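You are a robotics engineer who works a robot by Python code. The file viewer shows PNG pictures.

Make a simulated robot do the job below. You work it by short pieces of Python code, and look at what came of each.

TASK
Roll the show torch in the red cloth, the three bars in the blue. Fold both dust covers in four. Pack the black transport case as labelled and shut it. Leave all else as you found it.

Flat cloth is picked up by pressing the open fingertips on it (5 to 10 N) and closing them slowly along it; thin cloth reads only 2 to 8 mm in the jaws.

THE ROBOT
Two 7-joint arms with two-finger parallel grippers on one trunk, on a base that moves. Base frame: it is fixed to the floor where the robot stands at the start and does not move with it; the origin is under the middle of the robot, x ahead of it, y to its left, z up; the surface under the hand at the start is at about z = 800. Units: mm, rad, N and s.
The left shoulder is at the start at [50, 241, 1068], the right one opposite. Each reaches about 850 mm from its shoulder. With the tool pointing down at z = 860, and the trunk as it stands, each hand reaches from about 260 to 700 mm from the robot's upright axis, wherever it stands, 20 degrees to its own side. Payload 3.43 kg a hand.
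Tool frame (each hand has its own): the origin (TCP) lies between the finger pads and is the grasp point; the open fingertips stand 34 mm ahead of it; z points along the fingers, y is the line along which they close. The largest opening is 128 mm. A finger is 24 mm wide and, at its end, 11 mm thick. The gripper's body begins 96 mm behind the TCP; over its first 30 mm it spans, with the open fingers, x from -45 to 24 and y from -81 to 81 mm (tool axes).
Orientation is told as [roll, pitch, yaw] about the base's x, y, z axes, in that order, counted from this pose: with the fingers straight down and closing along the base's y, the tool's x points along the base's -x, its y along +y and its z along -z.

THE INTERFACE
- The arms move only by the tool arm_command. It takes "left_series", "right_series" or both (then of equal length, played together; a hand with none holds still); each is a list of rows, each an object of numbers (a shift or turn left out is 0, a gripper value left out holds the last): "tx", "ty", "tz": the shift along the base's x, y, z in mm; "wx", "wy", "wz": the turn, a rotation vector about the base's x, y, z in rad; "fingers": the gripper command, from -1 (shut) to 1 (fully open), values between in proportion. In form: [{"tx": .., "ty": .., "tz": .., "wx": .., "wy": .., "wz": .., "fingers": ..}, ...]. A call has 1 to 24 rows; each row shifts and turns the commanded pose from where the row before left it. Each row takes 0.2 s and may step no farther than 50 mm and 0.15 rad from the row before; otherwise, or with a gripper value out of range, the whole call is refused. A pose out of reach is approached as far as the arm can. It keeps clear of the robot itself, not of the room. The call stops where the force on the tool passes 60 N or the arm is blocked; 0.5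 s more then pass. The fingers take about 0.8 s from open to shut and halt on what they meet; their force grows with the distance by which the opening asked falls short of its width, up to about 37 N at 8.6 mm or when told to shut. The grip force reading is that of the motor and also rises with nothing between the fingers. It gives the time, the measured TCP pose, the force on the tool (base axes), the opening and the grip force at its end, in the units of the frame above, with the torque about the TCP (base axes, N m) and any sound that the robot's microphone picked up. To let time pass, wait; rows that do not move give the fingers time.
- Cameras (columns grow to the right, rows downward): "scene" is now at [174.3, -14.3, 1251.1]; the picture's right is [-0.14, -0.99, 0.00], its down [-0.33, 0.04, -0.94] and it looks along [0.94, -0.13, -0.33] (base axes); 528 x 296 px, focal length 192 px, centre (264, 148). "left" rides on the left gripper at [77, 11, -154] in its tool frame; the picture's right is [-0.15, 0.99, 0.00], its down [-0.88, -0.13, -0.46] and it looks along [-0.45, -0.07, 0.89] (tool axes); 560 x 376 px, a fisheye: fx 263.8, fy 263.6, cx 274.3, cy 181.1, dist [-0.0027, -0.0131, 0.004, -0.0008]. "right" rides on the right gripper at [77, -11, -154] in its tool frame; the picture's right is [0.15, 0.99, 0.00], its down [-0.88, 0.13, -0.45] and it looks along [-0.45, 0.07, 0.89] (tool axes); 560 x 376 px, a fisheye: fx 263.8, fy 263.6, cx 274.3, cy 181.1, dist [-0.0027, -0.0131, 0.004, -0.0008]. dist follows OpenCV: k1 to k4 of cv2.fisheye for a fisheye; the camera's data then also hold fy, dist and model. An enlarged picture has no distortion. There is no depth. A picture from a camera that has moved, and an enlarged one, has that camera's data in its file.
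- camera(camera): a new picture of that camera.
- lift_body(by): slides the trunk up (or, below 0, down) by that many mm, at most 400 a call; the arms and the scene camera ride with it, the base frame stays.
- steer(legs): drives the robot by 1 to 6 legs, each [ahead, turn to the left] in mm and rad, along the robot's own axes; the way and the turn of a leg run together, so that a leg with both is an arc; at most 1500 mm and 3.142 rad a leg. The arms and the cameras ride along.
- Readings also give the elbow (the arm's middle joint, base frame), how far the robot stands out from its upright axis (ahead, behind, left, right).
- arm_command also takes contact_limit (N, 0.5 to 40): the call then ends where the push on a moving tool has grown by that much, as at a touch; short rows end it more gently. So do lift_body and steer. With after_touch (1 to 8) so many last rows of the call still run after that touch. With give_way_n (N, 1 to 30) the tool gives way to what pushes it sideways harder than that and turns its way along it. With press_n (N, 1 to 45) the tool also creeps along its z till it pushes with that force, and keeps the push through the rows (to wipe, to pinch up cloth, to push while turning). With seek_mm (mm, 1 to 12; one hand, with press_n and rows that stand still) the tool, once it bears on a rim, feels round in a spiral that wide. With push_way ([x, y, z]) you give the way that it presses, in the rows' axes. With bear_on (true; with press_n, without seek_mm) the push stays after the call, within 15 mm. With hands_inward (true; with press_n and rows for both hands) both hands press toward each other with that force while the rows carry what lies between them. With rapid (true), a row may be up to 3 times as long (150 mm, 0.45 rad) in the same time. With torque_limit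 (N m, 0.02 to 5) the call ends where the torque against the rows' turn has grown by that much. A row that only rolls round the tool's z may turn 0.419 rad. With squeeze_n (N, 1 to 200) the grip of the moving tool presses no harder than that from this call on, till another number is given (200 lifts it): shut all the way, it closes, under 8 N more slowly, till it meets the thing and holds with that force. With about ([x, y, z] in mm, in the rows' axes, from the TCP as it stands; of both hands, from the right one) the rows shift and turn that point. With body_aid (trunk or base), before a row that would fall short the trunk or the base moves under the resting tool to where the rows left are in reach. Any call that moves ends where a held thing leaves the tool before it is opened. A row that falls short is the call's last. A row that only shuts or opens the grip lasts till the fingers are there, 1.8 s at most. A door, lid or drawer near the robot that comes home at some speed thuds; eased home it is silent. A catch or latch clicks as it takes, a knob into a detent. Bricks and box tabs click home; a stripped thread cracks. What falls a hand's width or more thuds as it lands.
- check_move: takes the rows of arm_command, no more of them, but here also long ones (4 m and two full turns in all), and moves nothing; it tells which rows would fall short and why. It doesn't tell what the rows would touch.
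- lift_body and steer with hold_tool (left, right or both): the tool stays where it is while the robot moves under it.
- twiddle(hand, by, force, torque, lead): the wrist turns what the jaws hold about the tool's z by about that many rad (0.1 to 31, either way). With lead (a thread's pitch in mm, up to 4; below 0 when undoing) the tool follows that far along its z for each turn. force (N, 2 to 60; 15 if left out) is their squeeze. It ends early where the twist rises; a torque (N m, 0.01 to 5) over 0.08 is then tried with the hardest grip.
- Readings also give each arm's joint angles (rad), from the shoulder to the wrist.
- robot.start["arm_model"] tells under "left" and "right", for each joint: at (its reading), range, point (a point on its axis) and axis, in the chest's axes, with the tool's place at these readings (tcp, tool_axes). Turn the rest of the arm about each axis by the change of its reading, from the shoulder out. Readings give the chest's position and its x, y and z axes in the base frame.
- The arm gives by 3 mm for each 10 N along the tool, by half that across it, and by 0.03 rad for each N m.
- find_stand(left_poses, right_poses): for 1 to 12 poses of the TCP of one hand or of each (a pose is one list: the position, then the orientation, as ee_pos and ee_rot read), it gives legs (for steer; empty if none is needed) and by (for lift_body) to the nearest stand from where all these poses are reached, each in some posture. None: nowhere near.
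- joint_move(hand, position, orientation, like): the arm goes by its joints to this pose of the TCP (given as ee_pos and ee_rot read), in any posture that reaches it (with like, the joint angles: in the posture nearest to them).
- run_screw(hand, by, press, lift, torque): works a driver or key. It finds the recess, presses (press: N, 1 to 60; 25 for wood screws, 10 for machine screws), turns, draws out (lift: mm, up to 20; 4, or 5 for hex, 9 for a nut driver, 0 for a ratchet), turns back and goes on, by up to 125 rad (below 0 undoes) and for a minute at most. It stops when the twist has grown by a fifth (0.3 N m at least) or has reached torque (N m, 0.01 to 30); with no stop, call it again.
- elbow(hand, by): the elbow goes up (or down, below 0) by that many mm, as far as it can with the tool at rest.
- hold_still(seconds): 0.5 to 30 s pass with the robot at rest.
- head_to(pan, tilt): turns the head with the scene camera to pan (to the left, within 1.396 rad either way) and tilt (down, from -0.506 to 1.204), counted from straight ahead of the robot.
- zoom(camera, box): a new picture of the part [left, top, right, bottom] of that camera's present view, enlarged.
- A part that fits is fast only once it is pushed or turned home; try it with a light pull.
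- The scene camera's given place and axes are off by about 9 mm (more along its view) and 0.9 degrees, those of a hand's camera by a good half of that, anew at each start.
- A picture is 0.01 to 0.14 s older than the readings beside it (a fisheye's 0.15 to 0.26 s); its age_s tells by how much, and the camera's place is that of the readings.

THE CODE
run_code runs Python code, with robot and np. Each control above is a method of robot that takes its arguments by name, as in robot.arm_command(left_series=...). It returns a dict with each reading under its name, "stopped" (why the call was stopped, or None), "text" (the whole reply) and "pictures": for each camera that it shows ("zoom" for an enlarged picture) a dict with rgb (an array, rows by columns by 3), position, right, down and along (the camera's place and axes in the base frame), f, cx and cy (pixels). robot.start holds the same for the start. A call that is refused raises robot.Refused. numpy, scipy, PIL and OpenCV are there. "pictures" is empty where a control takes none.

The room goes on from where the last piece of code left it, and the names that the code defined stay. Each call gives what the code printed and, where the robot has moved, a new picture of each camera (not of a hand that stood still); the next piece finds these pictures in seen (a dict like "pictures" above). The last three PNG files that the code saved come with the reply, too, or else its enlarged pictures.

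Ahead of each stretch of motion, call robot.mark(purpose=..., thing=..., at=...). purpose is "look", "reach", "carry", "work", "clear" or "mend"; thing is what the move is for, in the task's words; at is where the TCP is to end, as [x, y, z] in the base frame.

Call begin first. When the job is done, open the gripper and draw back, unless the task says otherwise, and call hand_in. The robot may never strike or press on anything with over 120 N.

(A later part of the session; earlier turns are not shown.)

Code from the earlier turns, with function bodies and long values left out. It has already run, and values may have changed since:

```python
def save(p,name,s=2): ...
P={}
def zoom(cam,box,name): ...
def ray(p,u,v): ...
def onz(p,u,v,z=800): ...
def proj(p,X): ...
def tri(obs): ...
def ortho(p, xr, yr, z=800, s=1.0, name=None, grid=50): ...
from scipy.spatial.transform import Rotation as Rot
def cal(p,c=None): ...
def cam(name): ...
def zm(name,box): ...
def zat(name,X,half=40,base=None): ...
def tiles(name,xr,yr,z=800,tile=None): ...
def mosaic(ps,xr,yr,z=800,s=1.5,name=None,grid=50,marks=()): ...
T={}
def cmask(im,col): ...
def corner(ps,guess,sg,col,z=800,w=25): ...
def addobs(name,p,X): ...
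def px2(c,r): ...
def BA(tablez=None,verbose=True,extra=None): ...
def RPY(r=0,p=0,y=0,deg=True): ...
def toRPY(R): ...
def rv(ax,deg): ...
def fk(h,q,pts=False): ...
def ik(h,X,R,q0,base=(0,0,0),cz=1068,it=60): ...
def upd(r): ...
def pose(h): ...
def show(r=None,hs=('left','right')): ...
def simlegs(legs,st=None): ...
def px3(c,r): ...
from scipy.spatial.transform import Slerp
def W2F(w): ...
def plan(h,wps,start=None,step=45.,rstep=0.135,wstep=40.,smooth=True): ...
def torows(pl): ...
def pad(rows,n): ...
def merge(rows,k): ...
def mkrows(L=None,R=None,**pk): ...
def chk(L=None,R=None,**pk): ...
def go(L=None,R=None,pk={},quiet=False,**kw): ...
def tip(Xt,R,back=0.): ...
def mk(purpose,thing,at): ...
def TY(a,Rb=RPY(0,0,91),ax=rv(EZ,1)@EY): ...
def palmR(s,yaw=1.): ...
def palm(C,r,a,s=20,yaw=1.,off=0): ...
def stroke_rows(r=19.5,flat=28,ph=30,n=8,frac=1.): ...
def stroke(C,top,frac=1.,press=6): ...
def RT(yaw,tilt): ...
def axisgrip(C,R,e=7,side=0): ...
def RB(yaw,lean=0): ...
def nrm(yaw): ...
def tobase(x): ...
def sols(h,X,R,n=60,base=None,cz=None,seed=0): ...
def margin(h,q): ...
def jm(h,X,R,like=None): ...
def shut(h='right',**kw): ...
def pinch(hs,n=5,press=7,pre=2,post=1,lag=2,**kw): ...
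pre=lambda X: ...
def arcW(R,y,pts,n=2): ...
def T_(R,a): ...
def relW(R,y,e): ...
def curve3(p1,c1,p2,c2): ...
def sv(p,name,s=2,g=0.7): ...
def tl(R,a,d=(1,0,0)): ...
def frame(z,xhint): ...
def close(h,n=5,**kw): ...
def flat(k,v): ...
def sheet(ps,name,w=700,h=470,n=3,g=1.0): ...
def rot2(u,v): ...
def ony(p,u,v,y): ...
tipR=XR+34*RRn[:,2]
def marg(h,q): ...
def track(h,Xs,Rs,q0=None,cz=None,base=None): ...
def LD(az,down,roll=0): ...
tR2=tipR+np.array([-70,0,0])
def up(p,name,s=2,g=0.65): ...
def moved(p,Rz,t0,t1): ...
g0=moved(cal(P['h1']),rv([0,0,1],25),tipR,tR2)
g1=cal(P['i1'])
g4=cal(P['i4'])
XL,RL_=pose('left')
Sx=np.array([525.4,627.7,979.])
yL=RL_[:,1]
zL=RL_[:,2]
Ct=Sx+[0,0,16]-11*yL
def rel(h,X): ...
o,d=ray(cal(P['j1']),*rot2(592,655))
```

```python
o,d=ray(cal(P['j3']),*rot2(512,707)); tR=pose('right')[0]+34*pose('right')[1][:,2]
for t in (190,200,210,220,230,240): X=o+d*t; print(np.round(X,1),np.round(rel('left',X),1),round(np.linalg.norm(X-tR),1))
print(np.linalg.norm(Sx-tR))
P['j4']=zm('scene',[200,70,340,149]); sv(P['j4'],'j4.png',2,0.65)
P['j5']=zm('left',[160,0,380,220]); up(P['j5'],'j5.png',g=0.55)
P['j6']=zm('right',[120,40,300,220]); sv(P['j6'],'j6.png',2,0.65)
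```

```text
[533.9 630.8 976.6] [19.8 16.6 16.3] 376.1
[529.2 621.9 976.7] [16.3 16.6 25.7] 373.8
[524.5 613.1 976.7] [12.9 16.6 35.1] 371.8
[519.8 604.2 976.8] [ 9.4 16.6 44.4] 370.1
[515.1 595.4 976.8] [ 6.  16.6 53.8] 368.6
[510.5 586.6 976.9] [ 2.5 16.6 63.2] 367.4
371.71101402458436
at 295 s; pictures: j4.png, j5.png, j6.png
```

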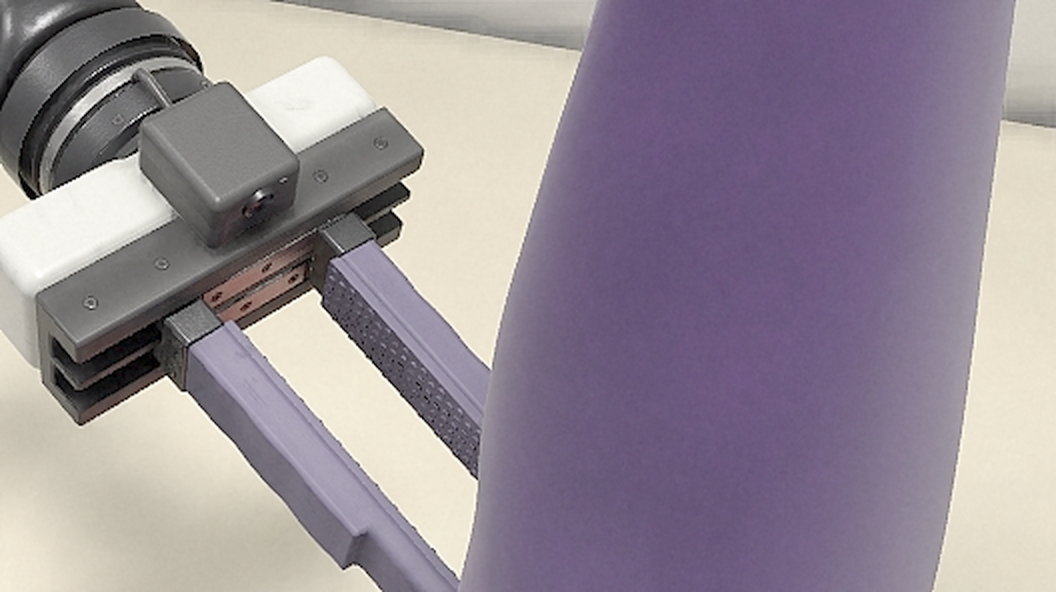

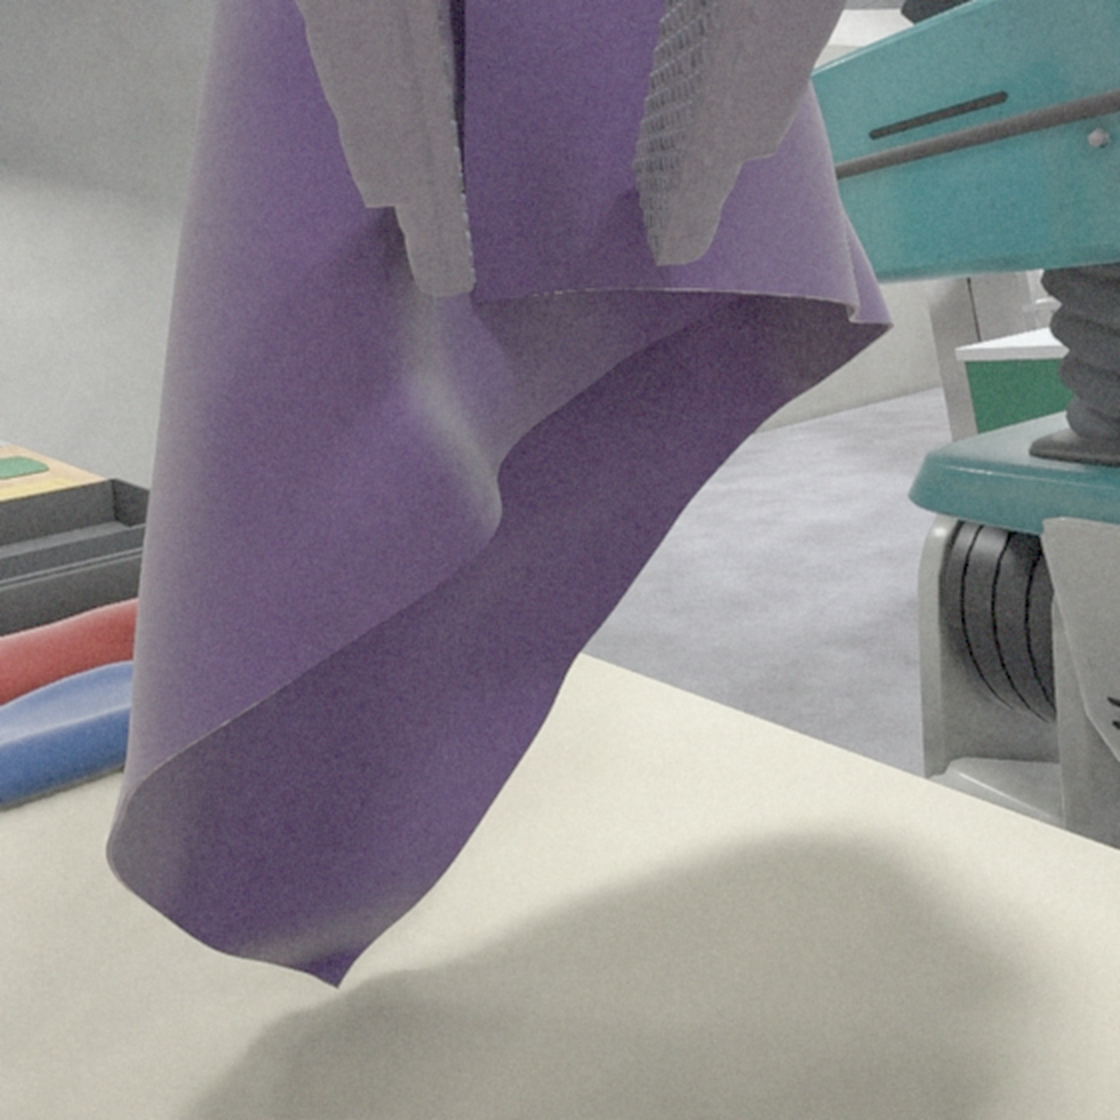

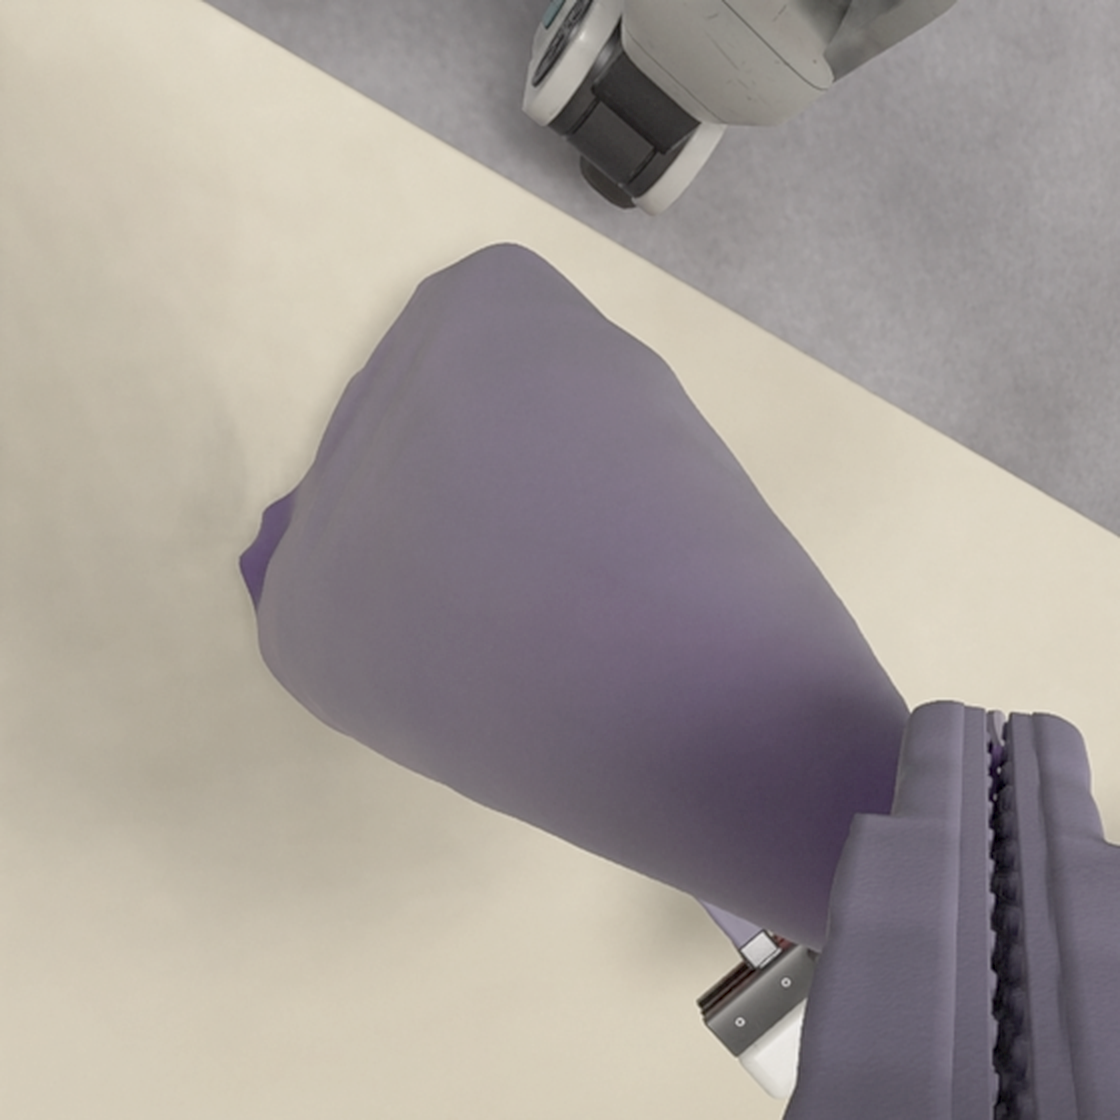

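```python
XL,_=pose('left')
go(L=[(XL+30*zL-7*yL+np.array([0,0,6]),RL_,50,2),(None,None,None,1)])
P['j7']=zm('left',[200,70,350,220]); up(P['j7'],'j7.png',g=0.55)
```

```text
> left joints allow a turn about the tool's z of: [1.396, -4.887]
left [504.1 624.3 996.3] rpy [   0.   -70.  -117.8] F [0.2, 3.4, -1.4] w 50.2 g 0.1 q [ 1.16  1.05 -1.42  1.6   2.62 -1.31 -1.7 ] el [370.0, 994.0, 1142.0]
t 295.9 base [96.9, 527.9, -0.141] chest z 1208.0
at 296 s; pictures: scene, left, j7.png
```

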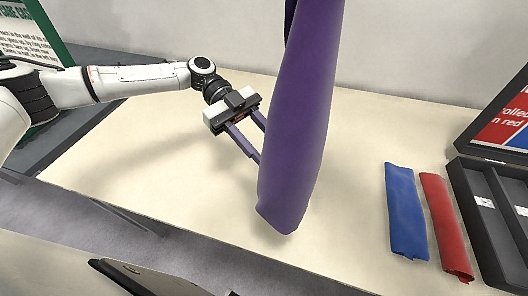

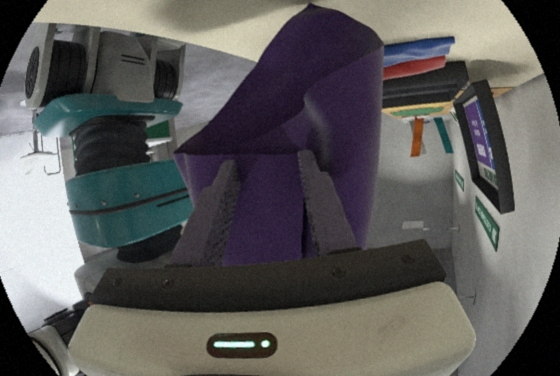

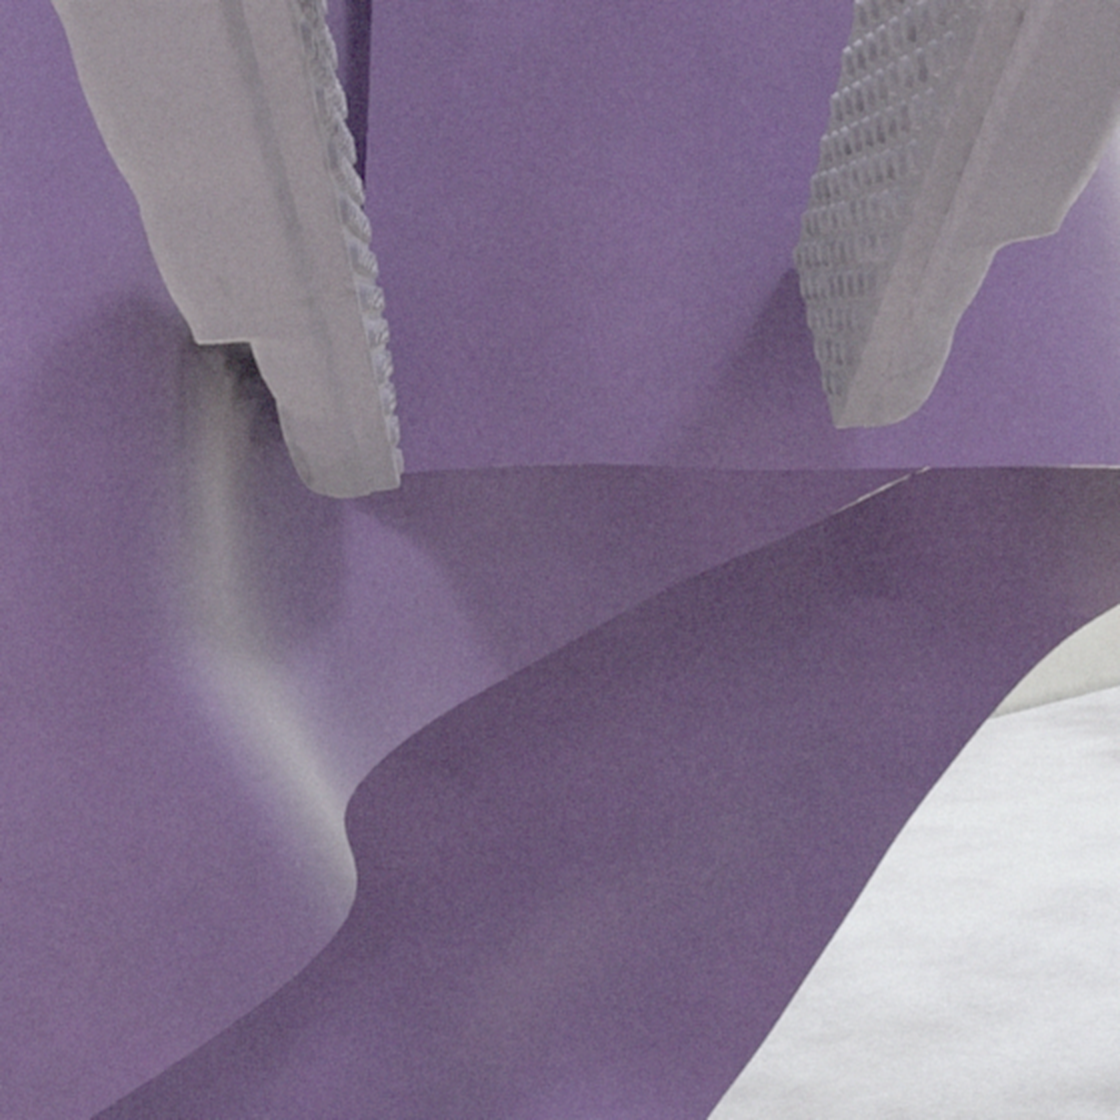

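```python
XL,_=pose('left')
RLb=LD(245,22); Mp=np.array([582,638,945.])
W=[(XL-70*zL,RL_,60,3),(tip(Mp-75*RLb[:,2],RLb),RLb,110,4),(None,None,None,3)]
mk('reach','fold at the side of the dust cover',tip(Mp+15*RLb[:,2],RLb))
if chk(L=W): go(L=W)
P['j8']=zm('left',[160,30,400,270]); up(P['j8'],'j8.png',g=0.55)
P['j9']=zm('scene',[180,90,390,208]); sv(P['j9'],'j9.png',2,0.65)
```

```text
10 rows (x1): every row is in reach
  > left joints allow a turn about the tool's z of: [1.222, -4.887]
left [624.4 729.8 985.6] rpy [   0.   -67.9 -115. ] F [-1.1, 2.8, -0.4] w 109.8 g 0.1 q [ 1.24  0.8  -1.4   0.77  2.57 -1.8  -1.9 ] el [423.0, 937.0, 1137.0]
t 298.5 base [96.9, 527.9, -0.141] chest z 1207.9
at 300 s; pictures: scene, left, j8.png, j9.png
```

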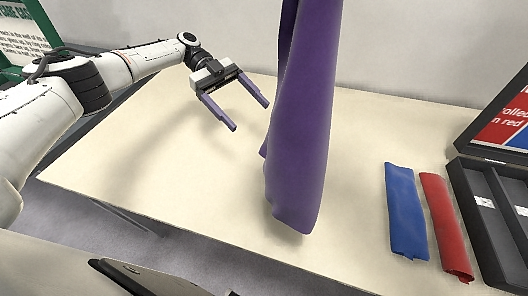

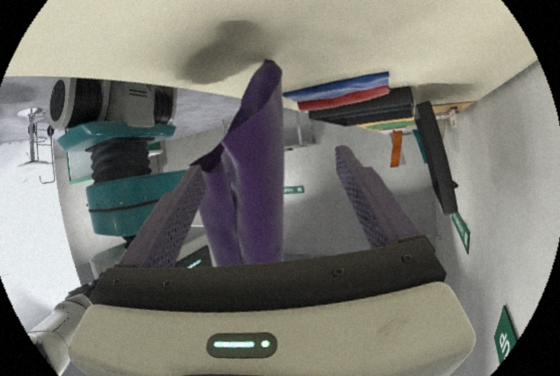

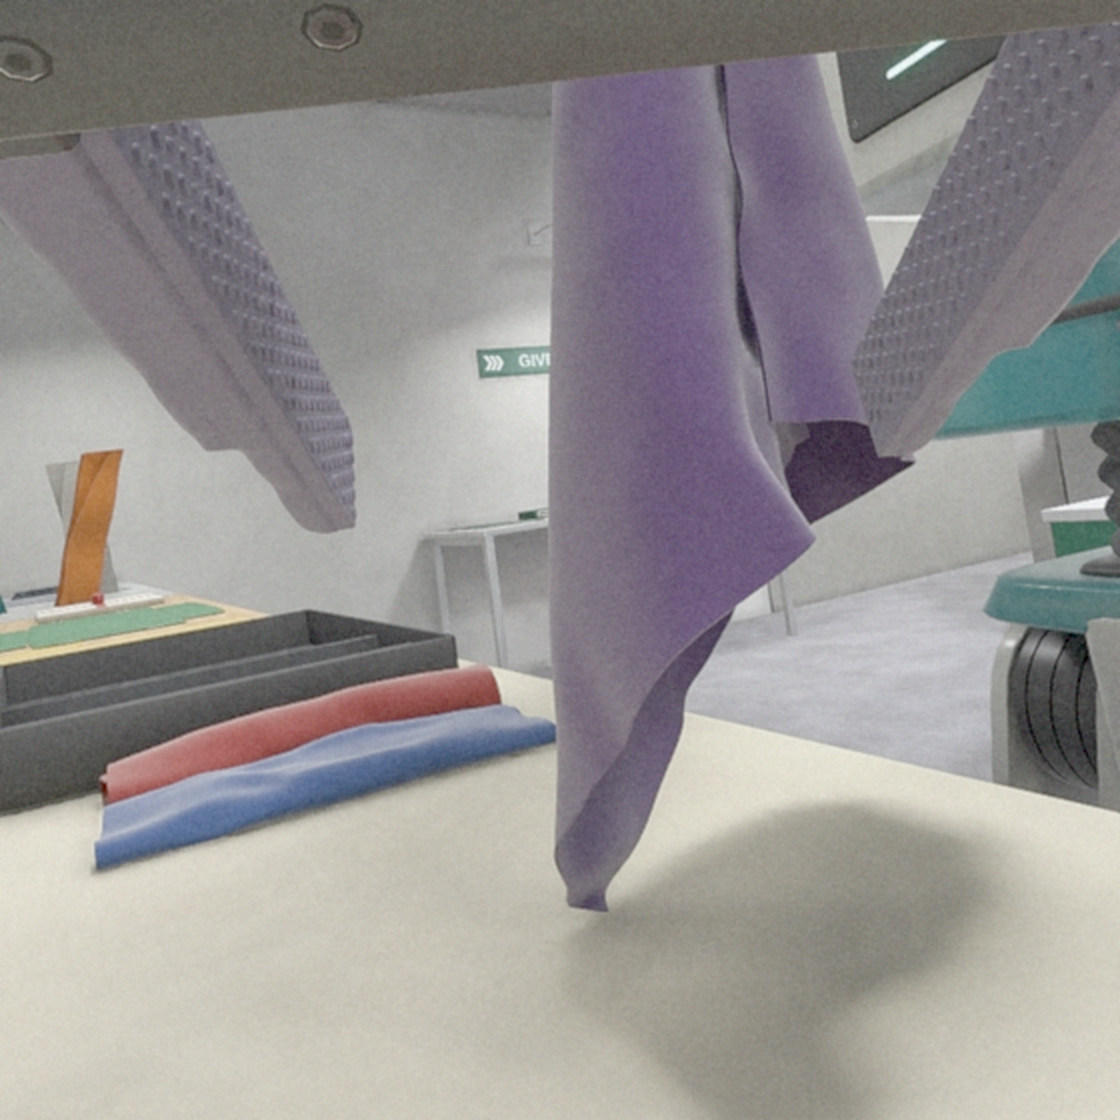

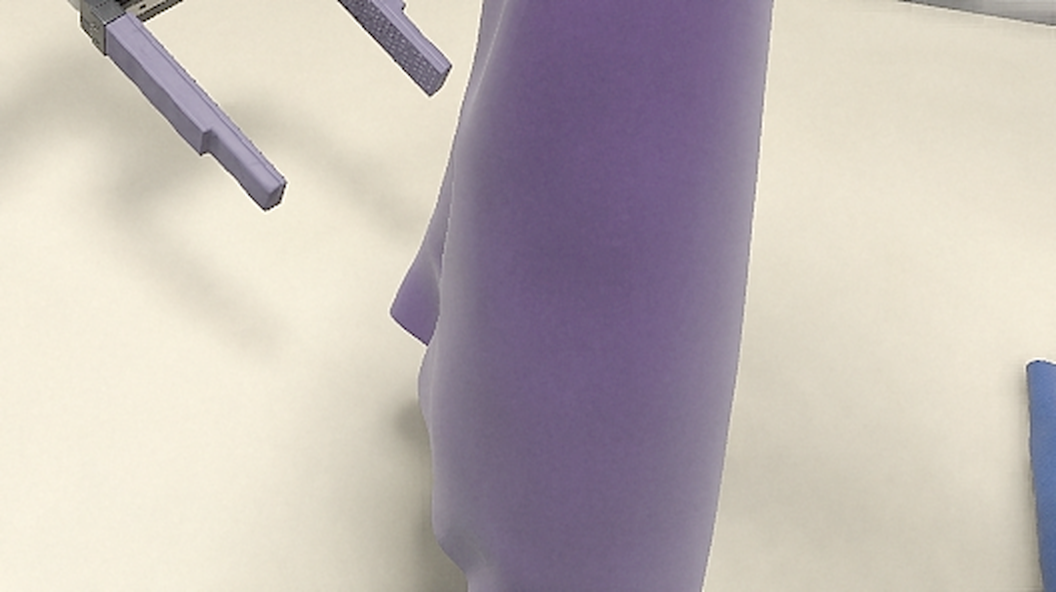

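```python
g8=cal(P['j8']); g9=cal(P['j9'])
Mr,e=tri([(g8,*rot2(814,542)),(g9,391/2,315/2)]); print(Mr,e)
g1=cal(P['i1'])
c=curve3(g8,[rot2(*u) for u in [(814,542),(760,582),(700,630),(655,680),(635,730),(600,785),(565,835)]],g1,[rot2(*u) for u in [(580,700),(520,750),(450,805),(390,850),(345,895),(335,960),(320,1010),(312,1060)]])
for x in c: print(np.round(x[0]),x[1])
c=curve3(g9,[(u/2,v/2) for u,v in [(391,315),(410,275),(430,235),(445,180)]],g8,[rot2(*u) for u in [(814,542),(780,500),(750,450),(735,380),(725,300)]])
for x in c: print(np.round(x[0]),x[1])
```

```text
[527.53558345 658.82608315 940.40548661] [2.2, 2.2]
[563. 697. 949.] [6.1, 6.1]
[520. 620. 927.] [2.5, 2.5]
[502. 557. 902.] [0.0, 0.0]
[482. 483. 871.] [0.1, 0.1]
[348. 210. 773.] [0.1, 0.1]
[ -26. -622.  464.] [0.1, 0.1]
[577. 568. 850.] [2.2, 2.2]
[527. 656. 945.] [0.0, 0.0]
[535. 649. 968.] [0.0, 0.0]
[ 527.  637. 1010.] [0.0, 0.0]
[ 539.  640. 1020.] [9.4, 9.4]
at 300 s; pictures: none, as the robot has not moved
```

```python
RLc=LD(268,22); zc=RLc[:,2]; Cg=np.array([540,630,946.])
W=[(tip(Cg-62*zc,RLc),RLc,76,4),(tip(Cg,RLc),RLc,72,4),(None,None,None,1)]
mk('reach','fold at the hem of the dust cover',tip(Cg,RLc))
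if chk(L=W): go(L=W)
P['j8']=zm('left',[180,50,380,250]); up(P['j8'],'j8.png',g=0.55)
P['j9']=zm('scene',[180,90,390,208]); sv(P['j9'],'j9.png',2,0.65)
```

```text
9 rows (x1): every row is in reach
  > left joints allow a turn about the tool's z of: [1.396, -4.712]
left [541.5 661.3 959. ] rpy [  0.4 -68.1 -92.4] F [0.7, 2.9, -0.5] w 71.8 g 0.1 q [ 0.95  1.26 -1.33  1.75  2.65 -0.9  -1.69] el [310.0, 1033.0, 1146.0]
t 302.1 base [97.0, 527.9, -0.141] chest z 1207.9
at 303 s; pictures: scene, left, j8.png, j9.png
```

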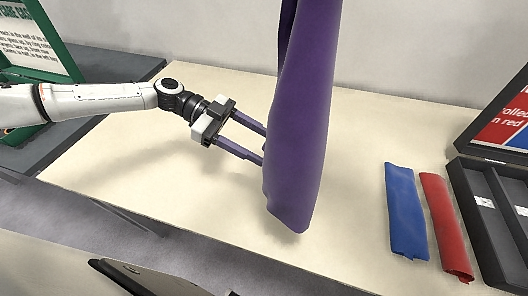

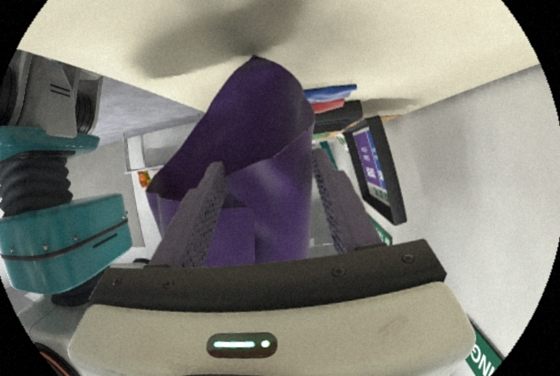

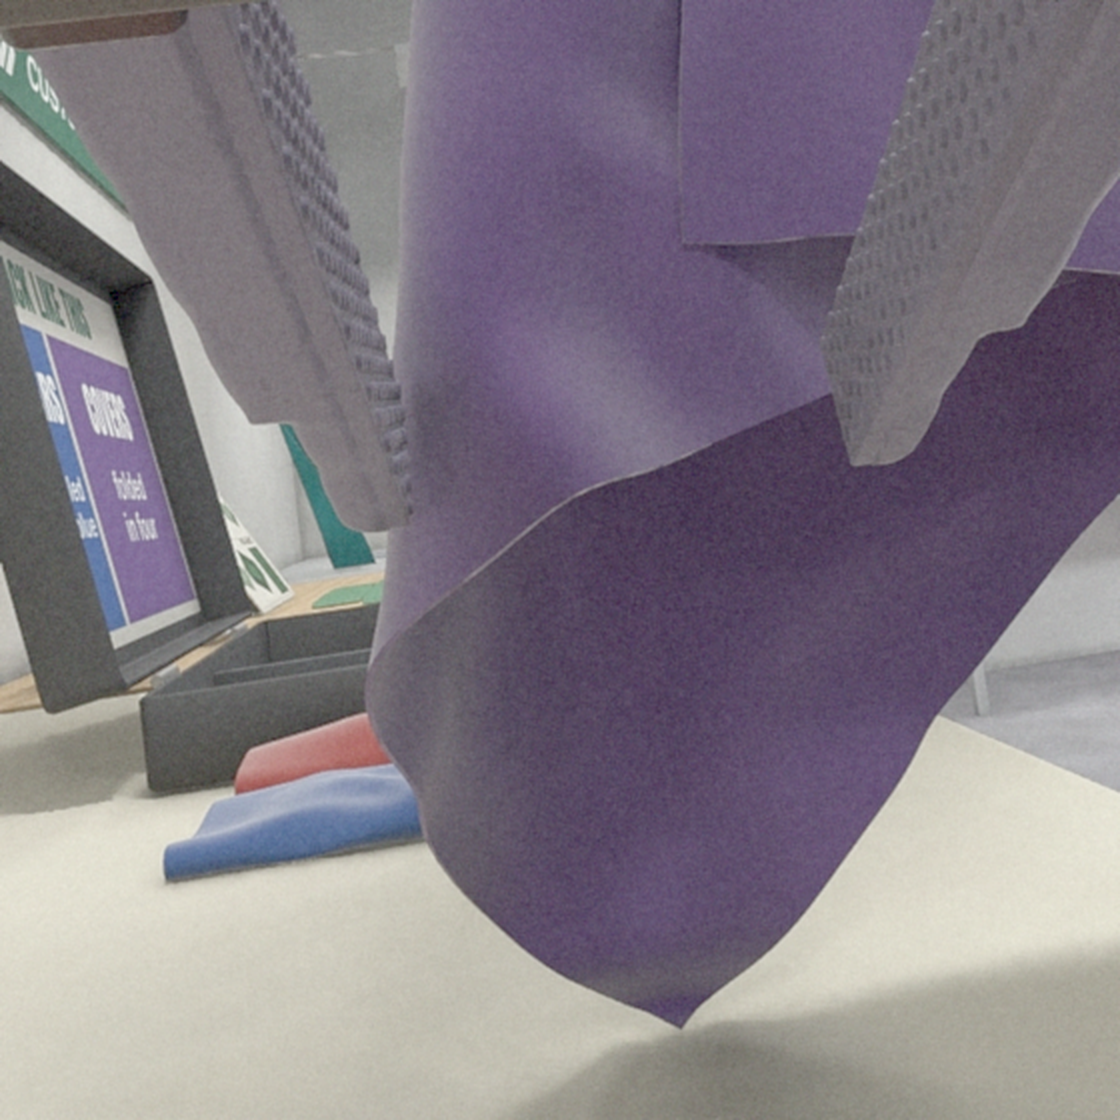

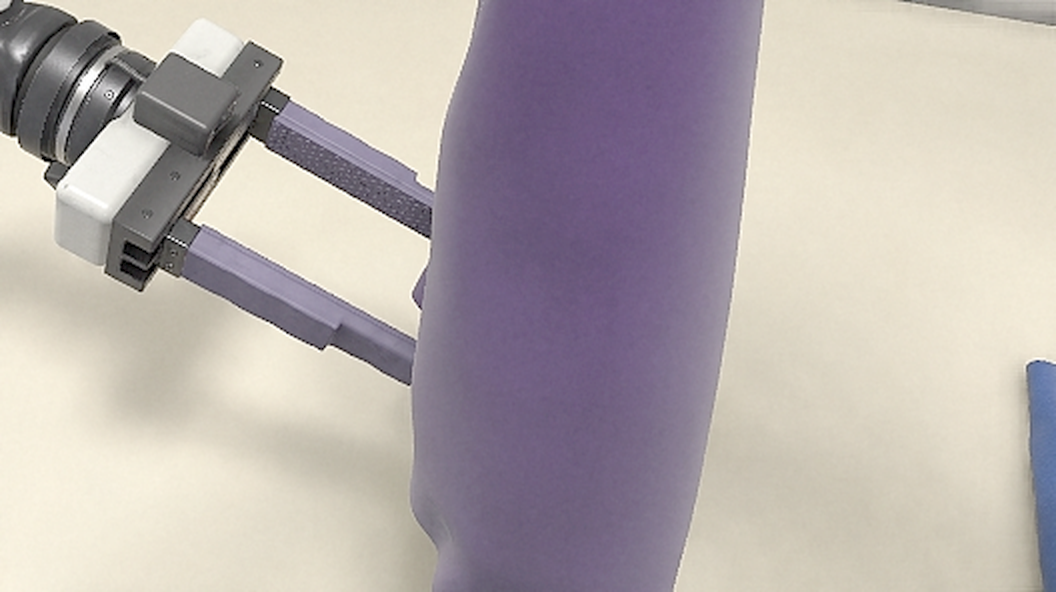

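```python
XL,_=pose('left')
go(L=[(XL+12*zc+np.array([4,0,10]),RLc,8,4)],quiet=True); close('left')
P['j8']=zm('left',[180,50,380,250]); up(P['j8'],'j8.png',g=0.55)
```

```text
> left joints allow a turn about the tool's z of: [1.396, -4.712]
left [545.2 649.9 964.4] rpy [  0.3 -68.1 -92.3] F [-0.2, 3.6, -1.3] w 2.7 g 24.9 q [ 0.96  1.24 -1.33  1.76  2.63 -0.89 -1.65] el [316.0, 1030.0, 1144.0]
t 305.7 base [97.0, 527.9, -0.141] chest z 1207.9
at 306 s; pictures: scene, left, j8.png
```

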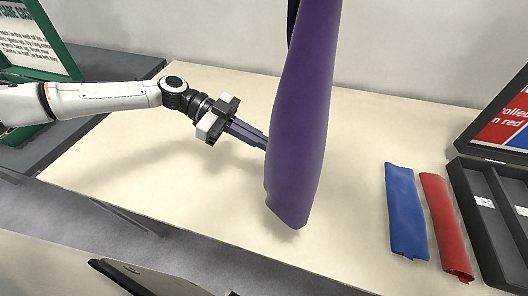

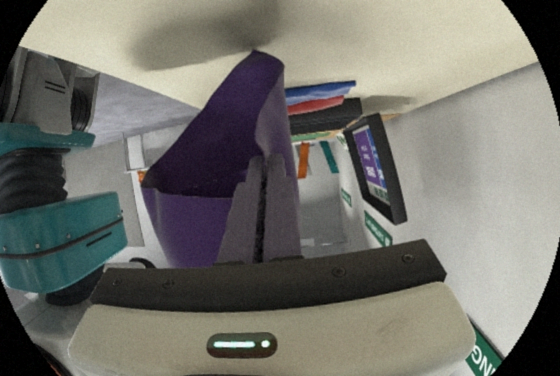

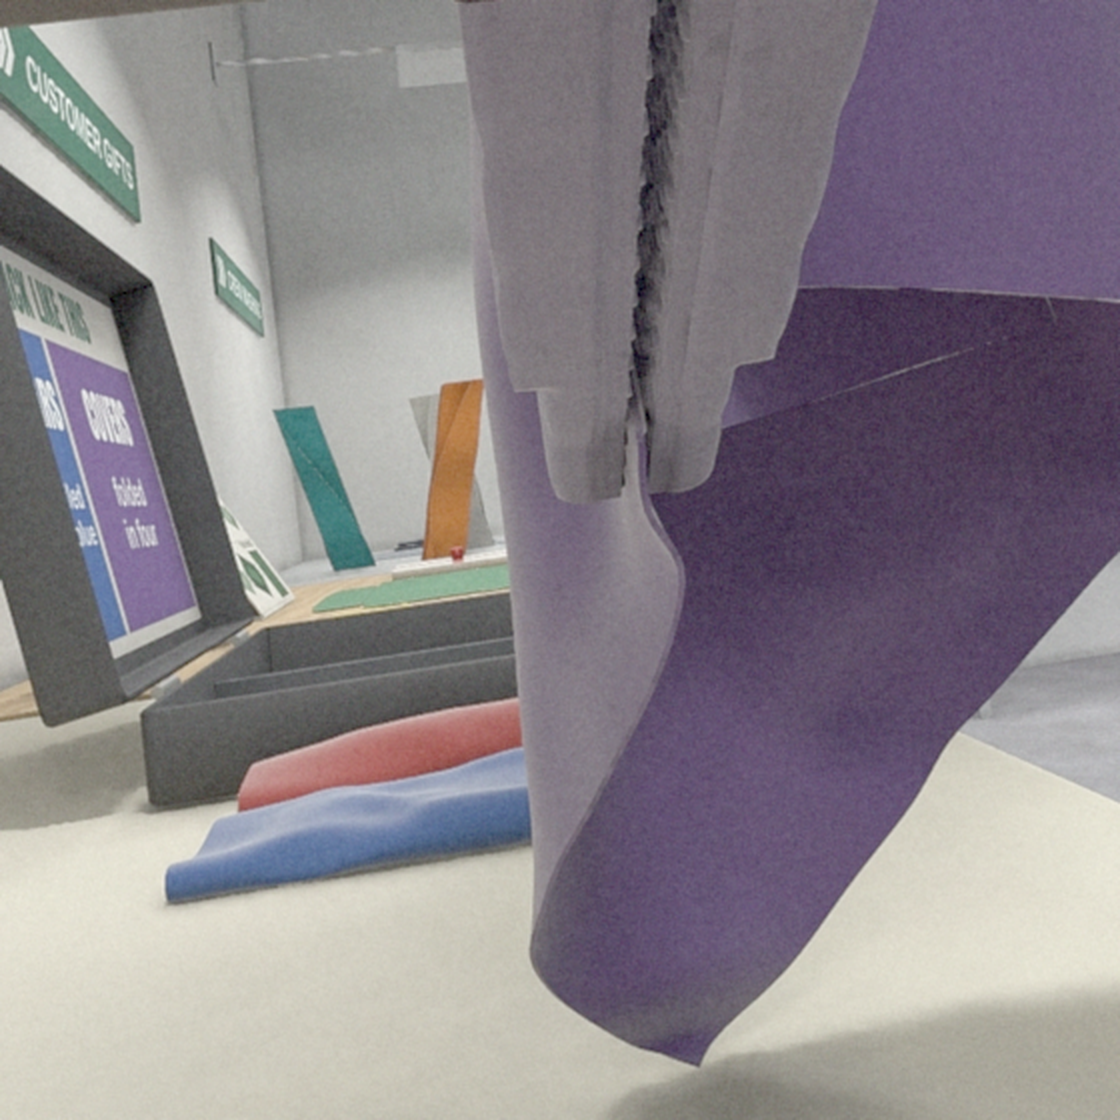

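```python
def tips(h):
    X,R=pose(h); return X+34*R[:,2]
print(tips('left'),tips('right'),np.linalg.norm(tips('left')-tips('right')))
tRs=np.array([470,430,1200.]); tLs=np.array([470,822,1200.])
RRs=tl(RPY(0,0,90),20,(0,1,0)); RLs=tl(RPY(0,0,-90),5,(0,-1,0))
def duo(tL1,RL1,tR1,RR1,n,bulge=True):
    "both hands; the line between the tips turns and keeps its length"
    a0,b0=tips('left'),tips('right'); m0,m1=(a0+b0)/2,(np.array(tL1)+tR1)/2; d0,d1=a0-b0,np.array(tL1)-tR1
    l0,l1=np.linalg.norm(d0),np.linalg.norm(d1); ax=np.cross(d0,d1); an=np.degrees(np.arctan2(np.linalg.norm(ax),d0@d1)); ax=ax/(np.linalg.norm(ax)+1e-12)
    sl=Slerp([0,1],Rot.from_matrix([pose('left')[1],RL1])); sr=Slerp([0,1],Rot.from_matrix([pose('right')[1],RR1])); L=[];R=[]
    for i in range(1,n+1):
        s=i/n; s=0.5*s+0.5*(3*s*s-2*s**3); d=(rv(ax,an*s)@d0 if an>0.01 else d0)/l0*(l0+(l1-l0)*s-(25*np.sin(np.pi*s) if bulge else 0)); m=m0+(m1-m0)*s
        rl,rr=sl(s).as_matrix(),sr(s).as_matrix(); L.append((tip(m+d/2,rl),rl,None)); R.append((tip(m-d/2,rr),rr,None))
    return L,R
L,R=duo(tLs,RLs,tRs,RRs,16)
mk('work','spread the dust cover',tip(tLs,RLs))
if chk(L=L,R=R):
    go(L=L+[(None,None,None,3)],R=R)
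    upd(robot.head_to(pan=0.25,tilt=0.8))
```

```text
[544.10222728 618.3798378  951.70061931] [ 461.14836434  570.13436971 1340.44410954] 400.4128741225565
16 rows (x1): every row is in reach
  > left joints allow a turn about the tool's z of: [2.269, -3.665]
  > right joints allow a turn about the tool's z of: [3.84, -2.618]
left [ 469.6  825.  1233.6] rpy [  0.1  -5.  -90.1] F [0.9, 0.4, -1.9] w 2.7 g 25.3 q [ 2.6   1.2  -1.9   1.84  2.18 -2.01 -0.69] el [288.0, 1029.0, 1314.0]
right [ 470.1  417.9 1232.3] rpy [  0.  -19.6  89.9] F [-0.1, -0.5, 2.3] w 1.9 g 37.9 q [ 1.92  0.53 -1.2   1.68  2.1  -1.74 -0.36] el [350.0, 106.0, 1307.0]
t 310.2 base [96.9, 527.9, -0.141] chest z 1207.1
at 312 s; pictures: scene, right, left
```

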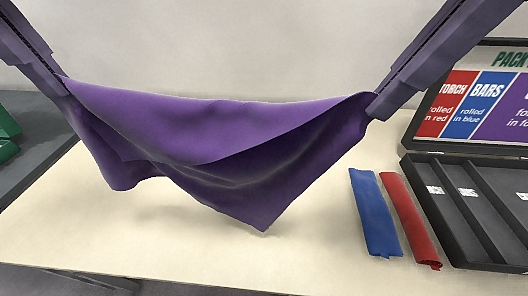

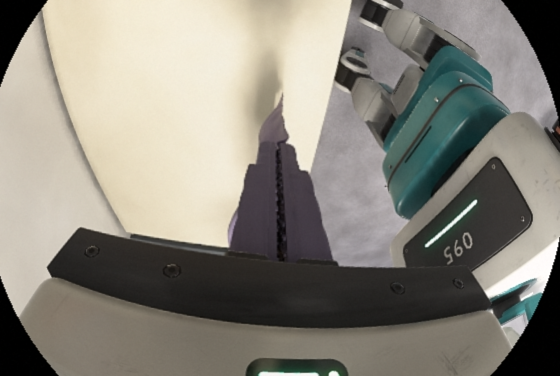

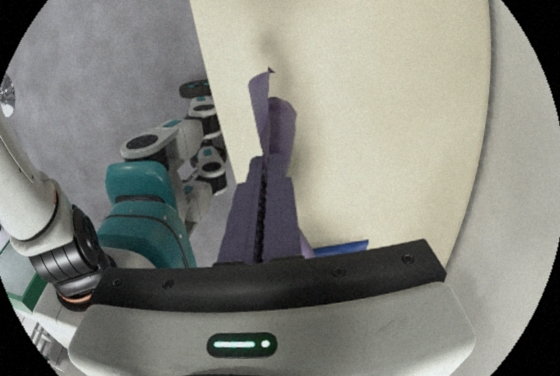

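```python
P['m0']=zm('scene',[40,40,420,253]); sv(P['m0'],'m0.png',3,0.6)
P['m1']=zm('left',[200,40,350,190]); sv(P['m1'],'m1_.png',2,0.6)
P['m2']=zm('right',[200,40,350,190]); sv(P['m2'],'m2_.png',2,0.6)
```

```text
at 312 s; pictures: m0.png, m1_.png, m2_.png
```

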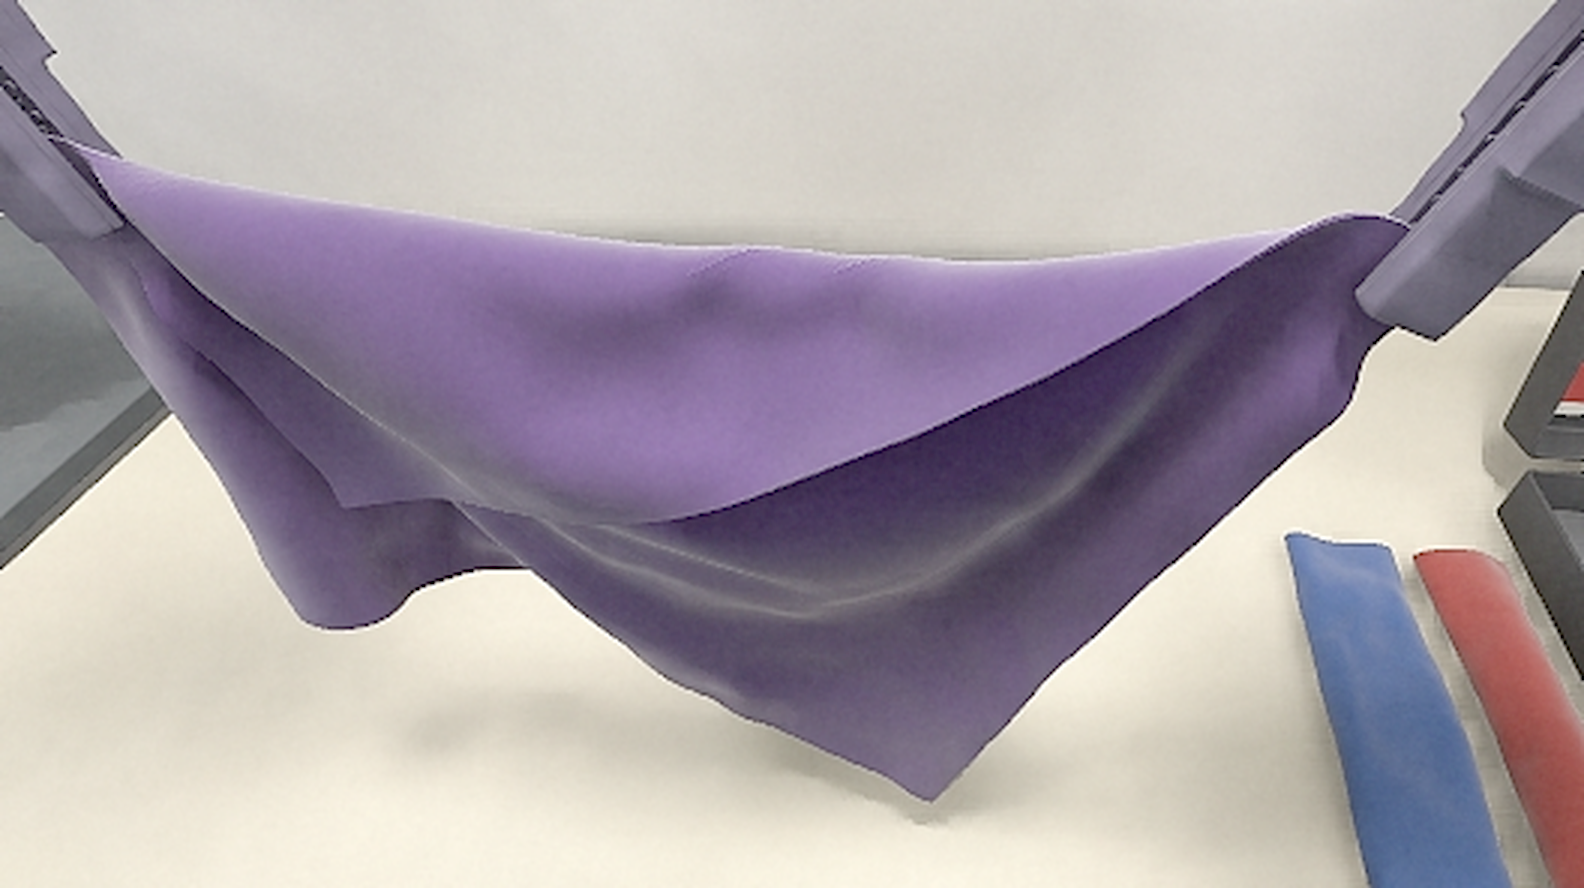

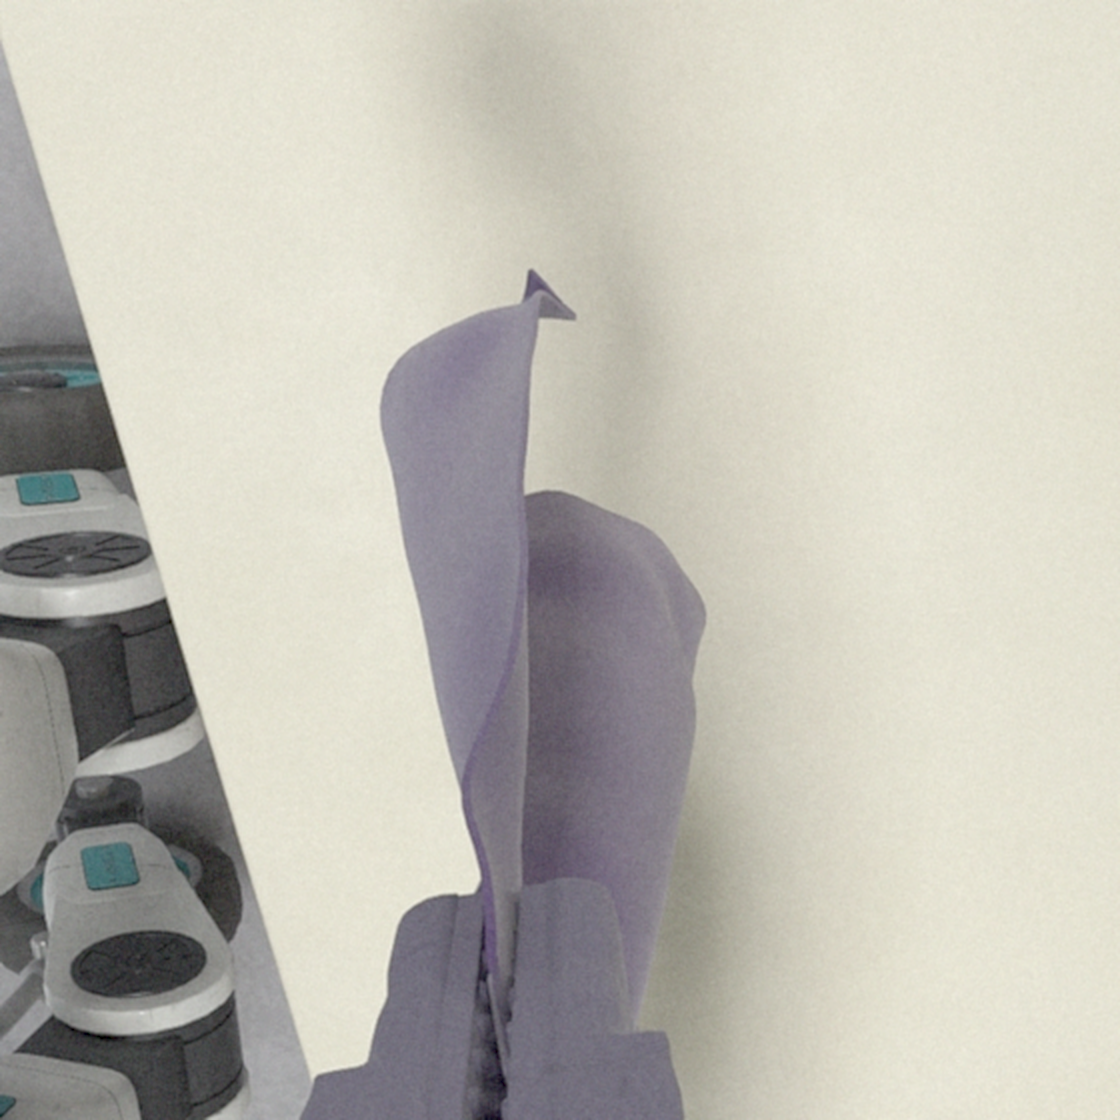

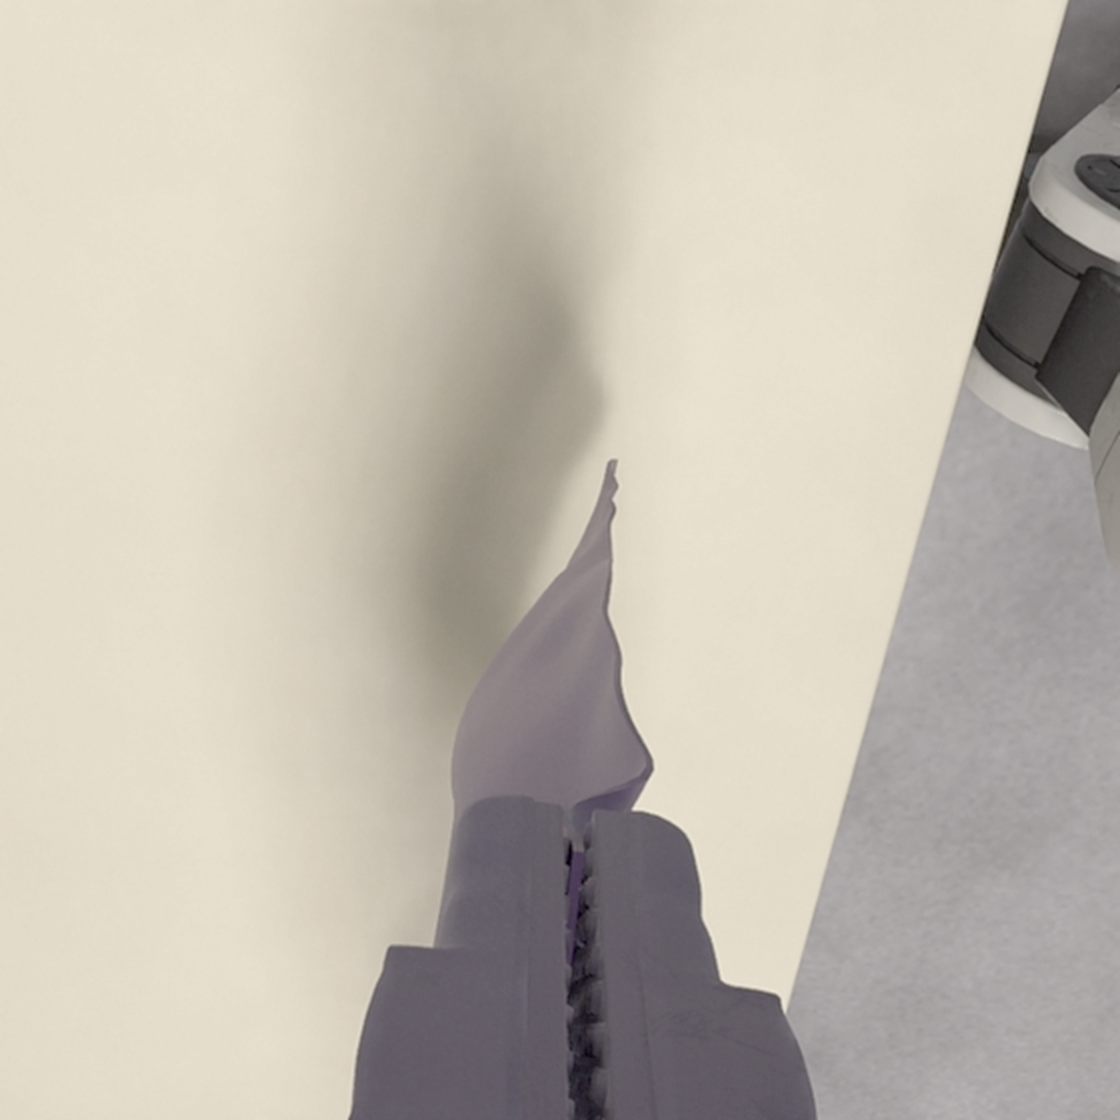

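```python
RR1=tl(tl(RPY(0,0,90),15,(0,1,0)),22,(1,0,0)); RL1=tl(RPY(0,0,-90),18,(1,0,0))
def mid(Ra,Rb,s): return Slerp([0,1],Rot.from_matrix([Ra,Rb]))(s).as_matrix()
RRa,RLa=pose('right')[1],pose('left')[1]
path=[(490,1150,0.15,2),(560,1030,0.4,4),(660,900,0.7,5),(765,825,1,5)]
R=[(tip([x,440,z],mid(RRa,RR1,s)),mid(RRa,RR1,s),None,n) for x,z,s,n in path]
L=[(tip([x+20*s,832,z],mid(RLa,RL1,s)),mid(RLa,RL1,s),None,n) for x,z,s,n in path]
mk('work','lay the dust cover flat',L[-1][0])
if chk(L=L,R=R): go(L=L,R=R)
T['v']=tiles('scene',(330,850),(380,1050)); mosaic(T['v'],(300,880),(350,1050),name='v.png',s=1.6);
```

```text
16 rows (x1): every row is in reach
  > left joints allow a turn about the tool's z of: [1.92, -4.189]
  > right joints allow a turn about the tool's z of: [4.189, -1.92]
left [774.1 831.5 857.6] rpy [ 17.9   0.1 -89.6] F [0.6, -0.5, 1.2] w 2.7 g 24.9 q [ 1.58  0.75 -2.07  1.08  1.66 -0.87 -1.06] el [442.0, 923.0, 1201.0]
right [752.2 431.7 855.2] rpy [-22.6 -14.2  95.9] F [-2.0, -0.7, 3.1] w 1.9 g 36.8 q [ 1.3   0.1  -1.52  0.78  1.4  -0.93 -1.08] el [408.0, 229.0, 1124.0]
t 315.4 base [96.9, 527.9, -0.141] chest z 1208.1
at 316 s; pictures: scene, right, left, v.png
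```

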